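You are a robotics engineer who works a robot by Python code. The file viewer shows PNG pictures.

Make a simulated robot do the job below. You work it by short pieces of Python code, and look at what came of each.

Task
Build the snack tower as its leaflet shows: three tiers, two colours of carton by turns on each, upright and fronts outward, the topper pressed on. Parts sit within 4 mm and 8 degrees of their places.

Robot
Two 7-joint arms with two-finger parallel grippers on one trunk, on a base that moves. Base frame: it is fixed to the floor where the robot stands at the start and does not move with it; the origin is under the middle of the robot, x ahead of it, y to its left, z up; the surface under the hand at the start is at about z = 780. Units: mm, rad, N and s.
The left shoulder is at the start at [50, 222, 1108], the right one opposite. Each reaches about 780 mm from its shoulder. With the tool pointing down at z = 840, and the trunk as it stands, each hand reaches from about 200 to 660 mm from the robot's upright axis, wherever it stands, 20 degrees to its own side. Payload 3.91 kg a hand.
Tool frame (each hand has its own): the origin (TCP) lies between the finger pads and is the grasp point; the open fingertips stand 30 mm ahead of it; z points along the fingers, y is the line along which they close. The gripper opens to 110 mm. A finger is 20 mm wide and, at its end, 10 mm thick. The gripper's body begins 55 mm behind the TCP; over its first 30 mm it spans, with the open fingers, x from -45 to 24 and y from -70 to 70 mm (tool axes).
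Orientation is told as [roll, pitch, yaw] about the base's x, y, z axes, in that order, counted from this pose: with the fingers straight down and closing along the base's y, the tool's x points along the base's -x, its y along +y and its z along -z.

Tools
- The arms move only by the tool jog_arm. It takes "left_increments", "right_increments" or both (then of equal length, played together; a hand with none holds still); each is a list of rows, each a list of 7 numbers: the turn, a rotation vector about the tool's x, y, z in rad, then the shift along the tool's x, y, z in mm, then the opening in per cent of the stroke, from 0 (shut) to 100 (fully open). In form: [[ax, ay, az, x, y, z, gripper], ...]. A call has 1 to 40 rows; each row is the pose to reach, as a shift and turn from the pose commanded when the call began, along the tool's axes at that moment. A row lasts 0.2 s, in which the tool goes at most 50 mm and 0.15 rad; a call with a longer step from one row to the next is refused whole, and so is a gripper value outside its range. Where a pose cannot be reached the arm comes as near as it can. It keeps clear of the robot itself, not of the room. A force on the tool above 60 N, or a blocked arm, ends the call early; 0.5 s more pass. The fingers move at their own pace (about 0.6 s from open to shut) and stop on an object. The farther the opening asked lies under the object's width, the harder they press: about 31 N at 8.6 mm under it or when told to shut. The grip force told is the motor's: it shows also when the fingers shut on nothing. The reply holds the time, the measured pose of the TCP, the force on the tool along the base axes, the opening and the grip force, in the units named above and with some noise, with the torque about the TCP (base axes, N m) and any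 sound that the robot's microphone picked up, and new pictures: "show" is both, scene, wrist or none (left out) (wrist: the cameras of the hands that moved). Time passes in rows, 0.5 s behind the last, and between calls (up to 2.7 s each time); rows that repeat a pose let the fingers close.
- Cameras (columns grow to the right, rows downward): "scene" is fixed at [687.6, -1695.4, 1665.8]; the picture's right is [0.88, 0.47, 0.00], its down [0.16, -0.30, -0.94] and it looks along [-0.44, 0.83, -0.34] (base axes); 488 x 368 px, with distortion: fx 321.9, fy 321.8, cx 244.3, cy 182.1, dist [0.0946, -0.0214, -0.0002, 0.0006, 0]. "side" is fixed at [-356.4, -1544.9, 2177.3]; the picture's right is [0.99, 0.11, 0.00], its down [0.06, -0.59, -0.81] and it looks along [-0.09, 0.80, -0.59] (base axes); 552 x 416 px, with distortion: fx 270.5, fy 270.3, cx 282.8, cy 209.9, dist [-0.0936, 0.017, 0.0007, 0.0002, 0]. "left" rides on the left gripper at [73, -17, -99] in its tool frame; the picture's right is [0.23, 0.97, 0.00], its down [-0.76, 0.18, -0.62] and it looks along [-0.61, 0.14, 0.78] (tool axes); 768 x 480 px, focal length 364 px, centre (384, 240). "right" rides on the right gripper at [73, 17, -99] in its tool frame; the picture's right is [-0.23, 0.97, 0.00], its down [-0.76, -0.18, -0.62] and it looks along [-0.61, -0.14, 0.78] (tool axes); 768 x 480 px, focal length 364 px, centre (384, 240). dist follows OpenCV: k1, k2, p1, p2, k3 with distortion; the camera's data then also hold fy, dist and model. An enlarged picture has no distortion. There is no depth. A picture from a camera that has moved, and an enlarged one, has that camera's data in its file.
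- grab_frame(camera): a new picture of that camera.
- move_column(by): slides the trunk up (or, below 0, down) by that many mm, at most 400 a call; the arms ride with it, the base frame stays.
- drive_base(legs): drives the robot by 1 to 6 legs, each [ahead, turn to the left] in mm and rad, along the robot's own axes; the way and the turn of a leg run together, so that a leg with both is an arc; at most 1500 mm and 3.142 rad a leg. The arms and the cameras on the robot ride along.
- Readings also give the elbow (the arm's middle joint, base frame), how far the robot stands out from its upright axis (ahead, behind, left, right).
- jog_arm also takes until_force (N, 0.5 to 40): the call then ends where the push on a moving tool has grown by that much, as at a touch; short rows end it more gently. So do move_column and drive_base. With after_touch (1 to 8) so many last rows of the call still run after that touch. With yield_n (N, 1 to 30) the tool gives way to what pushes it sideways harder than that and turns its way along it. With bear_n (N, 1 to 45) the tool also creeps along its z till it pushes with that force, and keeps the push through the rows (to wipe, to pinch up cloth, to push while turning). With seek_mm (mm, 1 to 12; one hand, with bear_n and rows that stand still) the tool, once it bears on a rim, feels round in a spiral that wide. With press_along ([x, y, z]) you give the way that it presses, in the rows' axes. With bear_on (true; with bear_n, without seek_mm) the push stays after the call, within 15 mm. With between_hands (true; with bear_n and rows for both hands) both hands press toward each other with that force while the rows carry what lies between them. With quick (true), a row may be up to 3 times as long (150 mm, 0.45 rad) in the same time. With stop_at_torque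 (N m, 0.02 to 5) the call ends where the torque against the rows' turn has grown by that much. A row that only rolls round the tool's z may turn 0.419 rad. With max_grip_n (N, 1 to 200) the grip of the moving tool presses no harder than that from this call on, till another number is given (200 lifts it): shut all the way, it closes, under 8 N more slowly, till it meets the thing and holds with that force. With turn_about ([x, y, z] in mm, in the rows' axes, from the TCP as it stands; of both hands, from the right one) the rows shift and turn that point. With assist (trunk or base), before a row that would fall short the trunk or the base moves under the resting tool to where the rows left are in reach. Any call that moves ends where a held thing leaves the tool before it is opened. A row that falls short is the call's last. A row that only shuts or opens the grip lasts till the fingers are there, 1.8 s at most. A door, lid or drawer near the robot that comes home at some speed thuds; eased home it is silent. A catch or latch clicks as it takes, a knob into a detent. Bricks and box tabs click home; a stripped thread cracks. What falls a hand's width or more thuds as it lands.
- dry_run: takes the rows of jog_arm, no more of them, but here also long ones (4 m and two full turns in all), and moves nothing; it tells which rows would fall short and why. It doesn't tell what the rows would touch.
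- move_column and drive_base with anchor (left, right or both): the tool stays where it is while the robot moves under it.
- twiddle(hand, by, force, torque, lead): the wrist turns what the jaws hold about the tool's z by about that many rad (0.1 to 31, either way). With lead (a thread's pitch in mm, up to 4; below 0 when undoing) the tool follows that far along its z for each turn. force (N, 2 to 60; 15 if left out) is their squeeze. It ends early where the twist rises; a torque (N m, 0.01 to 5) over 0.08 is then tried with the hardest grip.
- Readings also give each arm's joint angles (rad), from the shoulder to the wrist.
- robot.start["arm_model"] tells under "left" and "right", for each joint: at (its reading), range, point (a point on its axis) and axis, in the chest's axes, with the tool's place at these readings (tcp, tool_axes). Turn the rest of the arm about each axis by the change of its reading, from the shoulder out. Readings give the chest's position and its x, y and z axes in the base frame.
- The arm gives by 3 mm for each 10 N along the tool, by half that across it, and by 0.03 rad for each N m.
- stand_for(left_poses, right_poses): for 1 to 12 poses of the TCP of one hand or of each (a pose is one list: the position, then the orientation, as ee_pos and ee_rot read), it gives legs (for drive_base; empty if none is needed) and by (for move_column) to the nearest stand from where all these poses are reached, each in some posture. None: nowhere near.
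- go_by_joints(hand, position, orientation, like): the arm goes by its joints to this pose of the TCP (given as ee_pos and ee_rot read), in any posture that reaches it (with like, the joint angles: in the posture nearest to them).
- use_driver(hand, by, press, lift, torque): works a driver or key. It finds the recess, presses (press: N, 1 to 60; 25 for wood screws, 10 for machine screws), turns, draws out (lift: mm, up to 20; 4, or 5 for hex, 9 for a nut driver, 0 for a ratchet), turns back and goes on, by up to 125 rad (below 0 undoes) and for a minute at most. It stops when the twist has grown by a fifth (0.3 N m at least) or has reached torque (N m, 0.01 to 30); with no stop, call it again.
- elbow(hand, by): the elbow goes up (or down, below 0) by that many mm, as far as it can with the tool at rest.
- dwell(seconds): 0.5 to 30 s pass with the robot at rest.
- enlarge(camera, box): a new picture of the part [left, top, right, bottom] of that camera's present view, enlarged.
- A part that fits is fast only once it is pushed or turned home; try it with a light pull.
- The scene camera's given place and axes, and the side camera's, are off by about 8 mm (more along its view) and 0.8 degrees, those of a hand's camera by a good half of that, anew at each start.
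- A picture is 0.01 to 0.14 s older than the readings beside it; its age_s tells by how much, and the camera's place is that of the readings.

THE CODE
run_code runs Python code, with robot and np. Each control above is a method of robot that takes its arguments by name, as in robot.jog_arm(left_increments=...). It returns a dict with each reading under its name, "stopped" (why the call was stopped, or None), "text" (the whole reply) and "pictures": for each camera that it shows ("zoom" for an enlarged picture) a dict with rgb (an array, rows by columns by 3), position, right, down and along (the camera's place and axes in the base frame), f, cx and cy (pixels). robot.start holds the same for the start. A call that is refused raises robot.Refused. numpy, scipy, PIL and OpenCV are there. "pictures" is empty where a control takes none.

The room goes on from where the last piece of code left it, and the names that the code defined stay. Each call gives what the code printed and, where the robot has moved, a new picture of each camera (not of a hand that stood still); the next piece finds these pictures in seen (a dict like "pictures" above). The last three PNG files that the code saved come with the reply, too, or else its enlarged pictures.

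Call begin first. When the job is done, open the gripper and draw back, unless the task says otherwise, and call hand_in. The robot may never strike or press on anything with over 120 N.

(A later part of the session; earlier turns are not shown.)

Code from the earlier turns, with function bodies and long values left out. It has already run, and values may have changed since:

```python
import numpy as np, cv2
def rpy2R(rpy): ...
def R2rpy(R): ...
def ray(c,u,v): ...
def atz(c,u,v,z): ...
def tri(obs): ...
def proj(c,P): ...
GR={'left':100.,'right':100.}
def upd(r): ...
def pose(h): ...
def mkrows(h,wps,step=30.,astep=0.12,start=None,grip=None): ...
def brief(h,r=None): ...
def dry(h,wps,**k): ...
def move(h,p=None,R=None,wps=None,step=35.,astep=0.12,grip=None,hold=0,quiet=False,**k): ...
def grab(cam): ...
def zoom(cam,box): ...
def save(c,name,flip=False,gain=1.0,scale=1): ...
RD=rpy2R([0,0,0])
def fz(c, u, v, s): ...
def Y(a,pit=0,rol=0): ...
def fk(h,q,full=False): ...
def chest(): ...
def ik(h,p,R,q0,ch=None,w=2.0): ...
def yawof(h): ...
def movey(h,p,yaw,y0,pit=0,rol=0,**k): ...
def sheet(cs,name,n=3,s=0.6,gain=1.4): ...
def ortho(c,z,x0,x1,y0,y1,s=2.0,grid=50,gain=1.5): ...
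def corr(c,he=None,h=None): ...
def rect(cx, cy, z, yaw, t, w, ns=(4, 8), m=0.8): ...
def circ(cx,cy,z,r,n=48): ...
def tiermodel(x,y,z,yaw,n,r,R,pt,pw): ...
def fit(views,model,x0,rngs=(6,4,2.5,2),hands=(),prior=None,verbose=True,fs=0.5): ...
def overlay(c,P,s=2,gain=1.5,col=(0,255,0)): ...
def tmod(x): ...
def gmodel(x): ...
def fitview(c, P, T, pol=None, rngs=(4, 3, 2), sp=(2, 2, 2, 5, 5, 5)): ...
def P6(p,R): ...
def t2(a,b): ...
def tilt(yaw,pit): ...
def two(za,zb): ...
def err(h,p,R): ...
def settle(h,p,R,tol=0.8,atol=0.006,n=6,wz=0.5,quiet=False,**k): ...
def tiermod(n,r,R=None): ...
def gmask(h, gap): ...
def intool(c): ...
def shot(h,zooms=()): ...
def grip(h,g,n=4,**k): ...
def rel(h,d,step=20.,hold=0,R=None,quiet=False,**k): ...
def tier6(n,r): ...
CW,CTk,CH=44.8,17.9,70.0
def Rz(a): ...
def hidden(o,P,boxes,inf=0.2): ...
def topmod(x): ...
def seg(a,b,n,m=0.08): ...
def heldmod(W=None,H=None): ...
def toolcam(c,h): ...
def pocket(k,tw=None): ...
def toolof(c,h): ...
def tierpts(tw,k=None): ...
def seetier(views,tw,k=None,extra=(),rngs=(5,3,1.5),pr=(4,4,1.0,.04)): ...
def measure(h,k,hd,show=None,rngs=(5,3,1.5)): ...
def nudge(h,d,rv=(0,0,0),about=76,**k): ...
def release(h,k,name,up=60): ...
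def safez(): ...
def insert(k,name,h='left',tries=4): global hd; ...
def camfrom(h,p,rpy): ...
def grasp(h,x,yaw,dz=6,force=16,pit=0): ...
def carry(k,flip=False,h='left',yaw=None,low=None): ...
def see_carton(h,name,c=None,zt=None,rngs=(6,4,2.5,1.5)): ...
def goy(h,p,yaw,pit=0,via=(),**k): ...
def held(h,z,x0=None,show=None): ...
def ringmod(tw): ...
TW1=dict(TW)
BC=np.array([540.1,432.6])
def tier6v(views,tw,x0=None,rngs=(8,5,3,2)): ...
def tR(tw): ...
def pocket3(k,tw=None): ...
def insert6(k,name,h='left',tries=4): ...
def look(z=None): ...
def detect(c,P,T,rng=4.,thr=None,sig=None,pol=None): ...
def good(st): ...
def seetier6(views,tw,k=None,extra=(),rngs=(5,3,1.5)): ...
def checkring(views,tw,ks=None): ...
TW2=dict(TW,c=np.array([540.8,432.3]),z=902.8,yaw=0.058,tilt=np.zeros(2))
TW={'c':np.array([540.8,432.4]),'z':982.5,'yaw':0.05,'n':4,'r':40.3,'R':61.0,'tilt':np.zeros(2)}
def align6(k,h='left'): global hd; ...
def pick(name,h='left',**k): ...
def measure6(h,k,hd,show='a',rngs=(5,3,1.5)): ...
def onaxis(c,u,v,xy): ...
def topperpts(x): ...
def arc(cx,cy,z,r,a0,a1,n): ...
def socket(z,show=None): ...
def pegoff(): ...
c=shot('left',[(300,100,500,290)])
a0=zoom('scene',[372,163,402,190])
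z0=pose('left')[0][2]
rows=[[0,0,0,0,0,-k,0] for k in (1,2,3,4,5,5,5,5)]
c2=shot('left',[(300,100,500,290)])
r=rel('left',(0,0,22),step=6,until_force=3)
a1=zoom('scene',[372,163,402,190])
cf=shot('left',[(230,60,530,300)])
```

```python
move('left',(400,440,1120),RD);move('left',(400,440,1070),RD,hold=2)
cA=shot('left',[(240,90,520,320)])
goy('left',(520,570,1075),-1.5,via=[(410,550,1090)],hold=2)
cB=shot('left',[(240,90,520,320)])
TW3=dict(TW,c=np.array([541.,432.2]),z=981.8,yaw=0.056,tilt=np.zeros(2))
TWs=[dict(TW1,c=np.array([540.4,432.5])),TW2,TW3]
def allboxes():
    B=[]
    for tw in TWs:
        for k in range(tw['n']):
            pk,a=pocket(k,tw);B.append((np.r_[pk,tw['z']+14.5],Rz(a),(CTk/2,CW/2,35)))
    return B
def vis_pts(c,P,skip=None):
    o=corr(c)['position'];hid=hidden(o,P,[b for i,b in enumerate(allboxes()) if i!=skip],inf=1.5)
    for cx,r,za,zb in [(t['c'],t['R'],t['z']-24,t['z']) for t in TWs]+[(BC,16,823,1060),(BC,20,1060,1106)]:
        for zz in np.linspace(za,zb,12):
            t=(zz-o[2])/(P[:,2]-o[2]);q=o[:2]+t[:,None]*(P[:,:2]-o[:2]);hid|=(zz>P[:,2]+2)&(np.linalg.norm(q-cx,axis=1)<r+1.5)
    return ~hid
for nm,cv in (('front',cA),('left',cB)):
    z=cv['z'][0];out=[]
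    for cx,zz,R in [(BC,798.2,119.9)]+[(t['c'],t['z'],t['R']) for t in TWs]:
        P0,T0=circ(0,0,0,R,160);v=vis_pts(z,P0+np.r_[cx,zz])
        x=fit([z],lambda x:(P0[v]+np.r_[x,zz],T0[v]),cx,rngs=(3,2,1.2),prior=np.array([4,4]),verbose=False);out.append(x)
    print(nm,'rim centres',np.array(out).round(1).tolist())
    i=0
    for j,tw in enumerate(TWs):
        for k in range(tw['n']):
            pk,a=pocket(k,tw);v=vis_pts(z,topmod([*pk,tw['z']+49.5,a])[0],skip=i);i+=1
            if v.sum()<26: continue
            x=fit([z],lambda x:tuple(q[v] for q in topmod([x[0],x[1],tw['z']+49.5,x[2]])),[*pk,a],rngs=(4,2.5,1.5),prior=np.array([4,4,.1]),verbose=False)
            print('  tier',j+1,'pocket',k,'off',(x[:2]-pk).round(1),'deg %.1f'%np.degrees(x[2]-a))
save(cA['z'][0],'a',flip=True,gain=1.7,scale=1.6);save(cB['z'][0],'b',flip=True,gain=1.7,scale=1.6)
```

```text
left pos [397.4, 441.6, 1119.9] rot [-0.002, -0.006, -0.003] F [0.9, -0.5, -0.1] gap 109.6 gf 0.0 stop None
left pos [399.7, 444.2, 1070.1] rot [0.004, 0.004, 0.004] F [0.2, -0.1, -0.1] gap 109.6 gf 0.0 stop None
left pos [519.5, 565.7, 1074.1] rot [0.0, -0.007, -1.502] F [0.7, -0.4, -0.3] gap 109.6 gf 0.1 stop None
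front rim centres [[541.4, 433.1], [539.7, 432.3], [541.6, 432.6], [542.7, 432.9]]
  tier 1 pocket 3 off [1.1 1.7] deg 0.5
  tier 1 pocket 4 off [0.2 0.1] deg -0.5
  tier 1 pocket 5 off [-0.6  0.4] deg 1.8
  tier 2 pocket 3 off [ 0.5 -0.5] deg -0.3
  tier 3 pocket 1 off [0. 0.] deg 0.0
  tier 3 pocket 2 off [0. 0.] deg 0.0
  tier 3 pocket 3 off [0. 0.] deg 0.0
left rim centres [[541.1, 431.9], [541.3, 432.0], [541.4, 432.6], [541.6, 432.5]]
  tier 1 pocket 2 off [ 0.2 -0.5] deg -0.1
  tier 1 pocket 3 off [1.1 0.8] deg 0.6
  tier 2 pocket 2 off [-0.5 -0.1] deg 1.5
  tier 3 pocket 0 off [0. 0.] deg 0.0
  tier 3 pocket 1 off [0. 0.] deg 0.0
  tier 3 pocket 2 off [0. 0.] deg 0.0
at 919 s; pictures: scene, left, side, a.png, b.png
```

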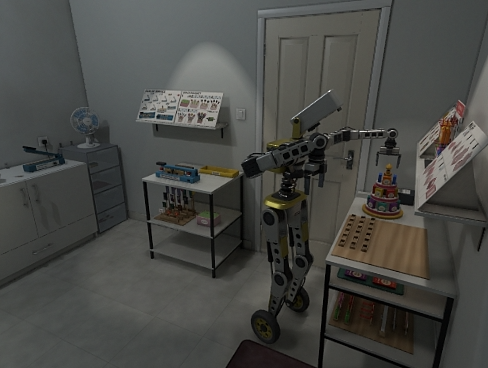

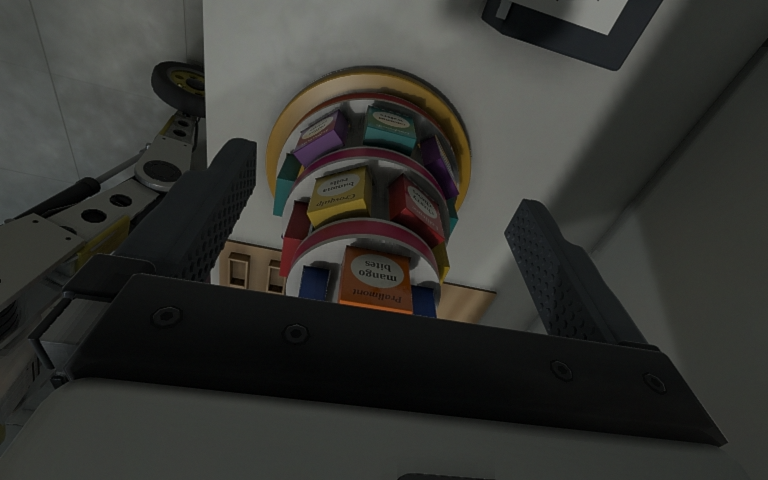

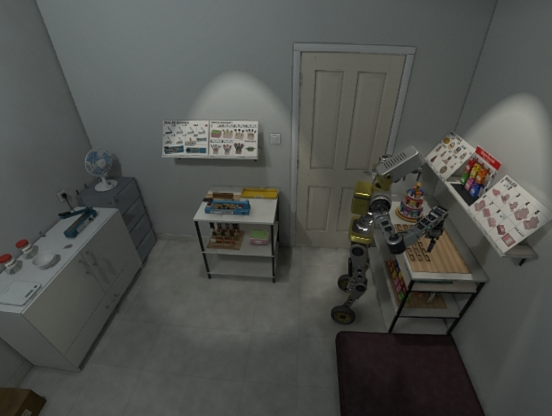

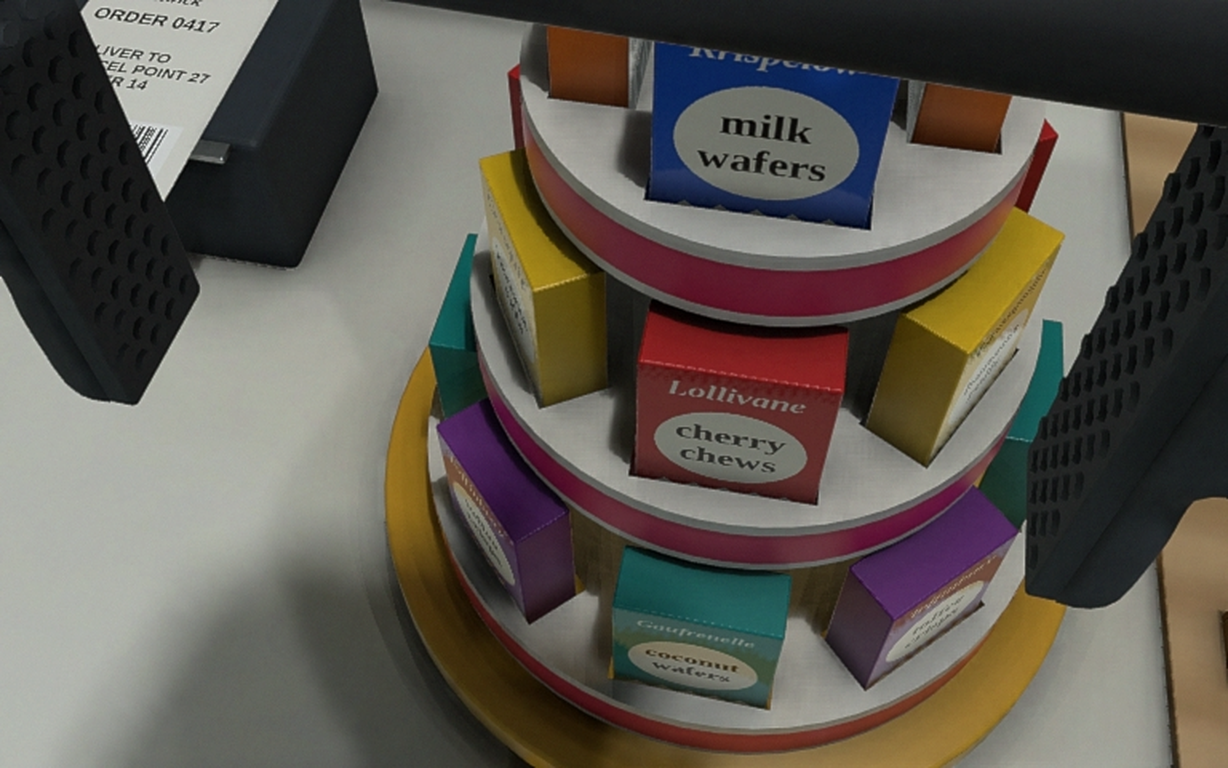

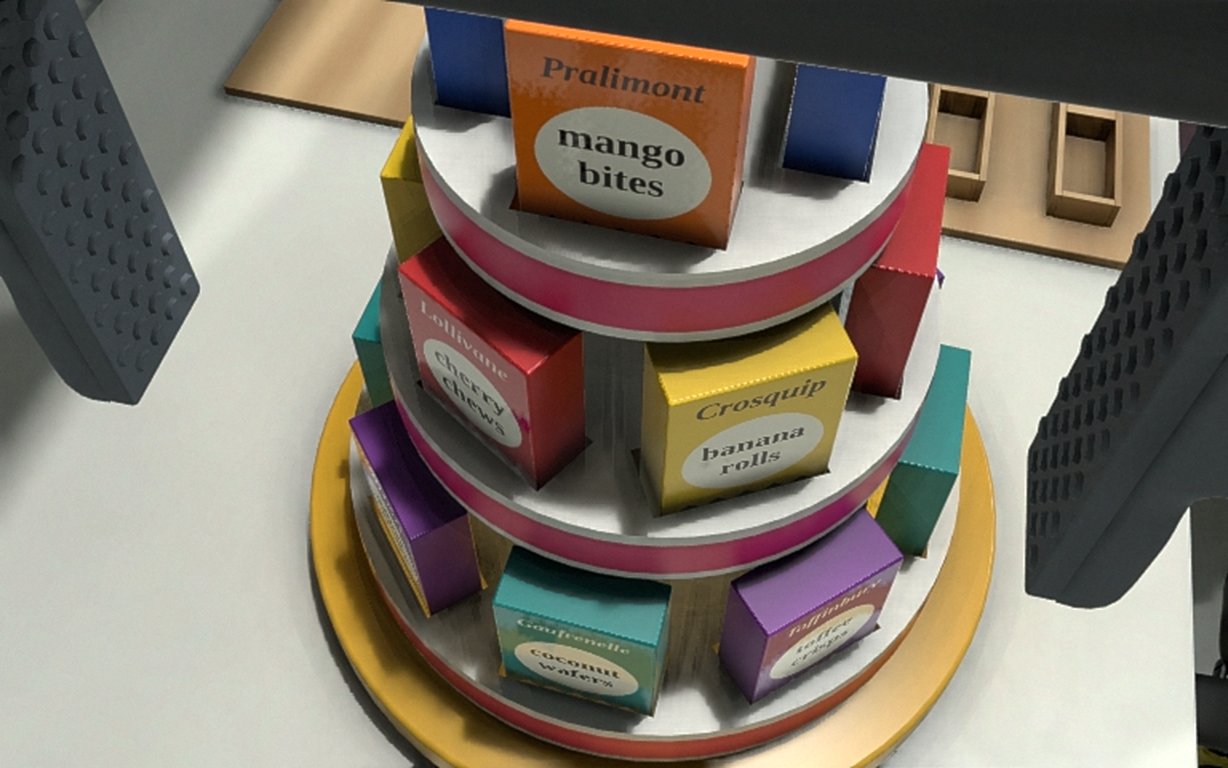

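```python
goy('left',(350,480,1140),0,via=[(400,560,1110)],hold=2)
r=upd(robot.dwell(seconds=3));brief('left');brief('right');print(r['left_elbow'])
save(zoom('scene',[330,140,450,290]),'a',gain=1.6,scale=2)
save(zoom('side',[385,120,520,290]),'b',gain=1.4,scale=2)
```

```text
left pos [353.3, 479.3, 1137.3] rot [0.004, 0.0, 0.005] F [-0.1, -0.8, -0.7] gap 109.6 gf 0.0 stop None
left pos [353.3, 479.3, 1137.2] rot [0.001, 0.001, 0.0] F [-0.6, 0.8, 0.7] gap 109.6 gf 0.1 stop None
right pos [321.1, -390.3, 1192.9] rot [0.002, 0.003, -0.209] F [-0.6, -0.1, -0.1] gap 109.8 gf 0.1 stop None
[69.1, 486.9, 1276.9]
at 924 s; pictures: scene, left, side, a.png, b.png
```

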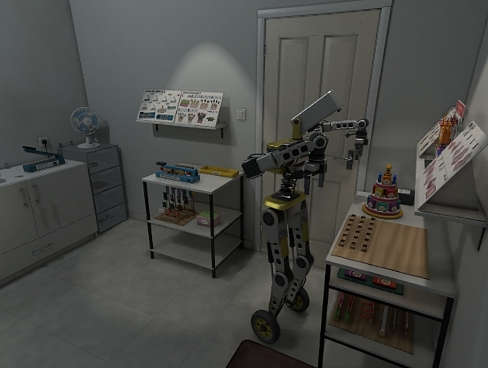

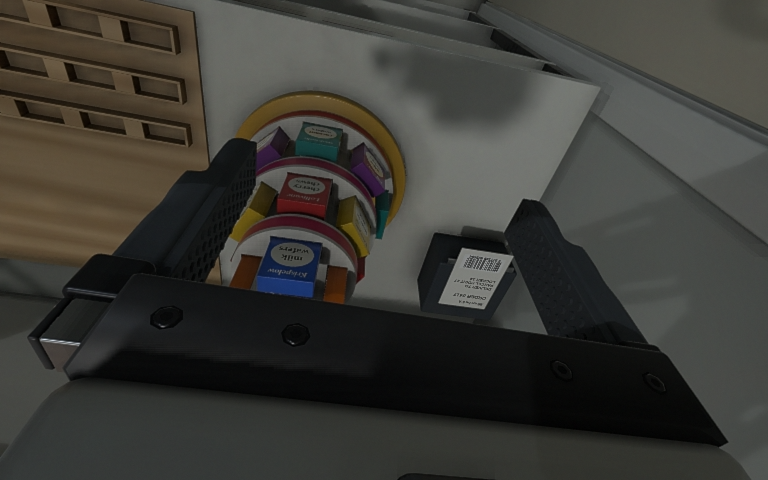

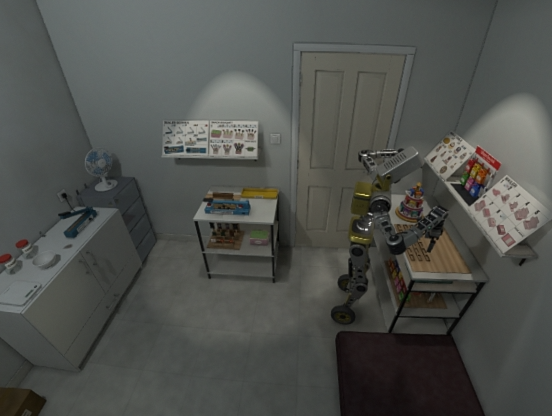

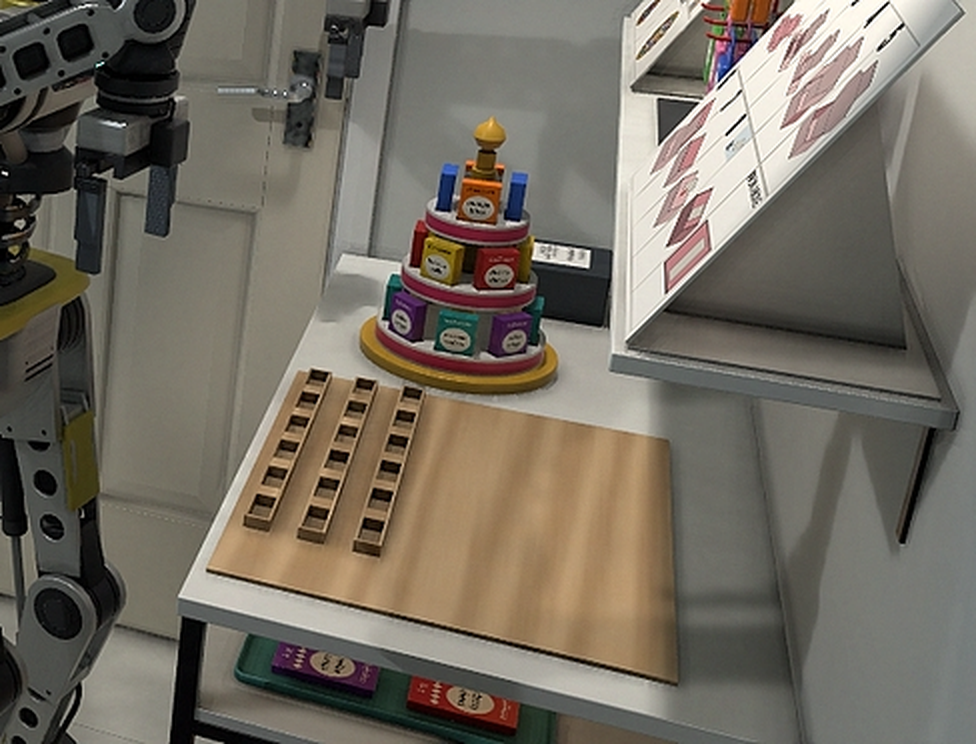

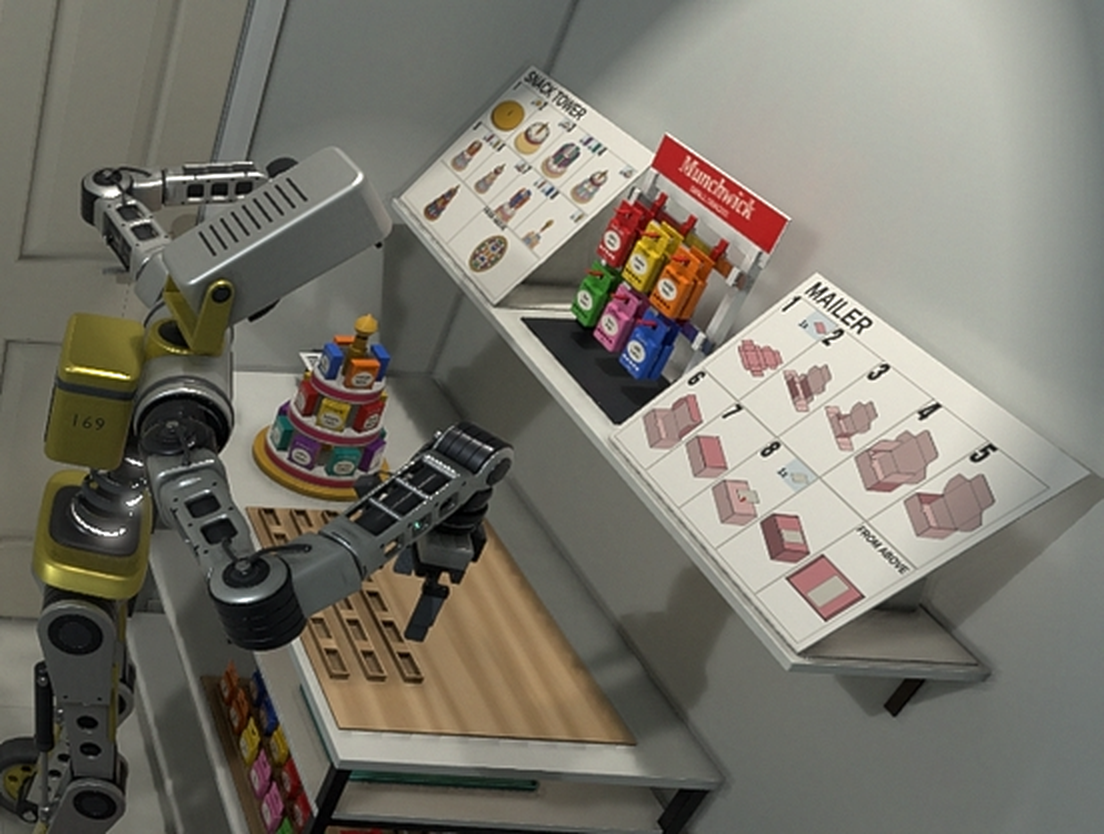

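Request:
hand_in()

```text
Handed in.
```

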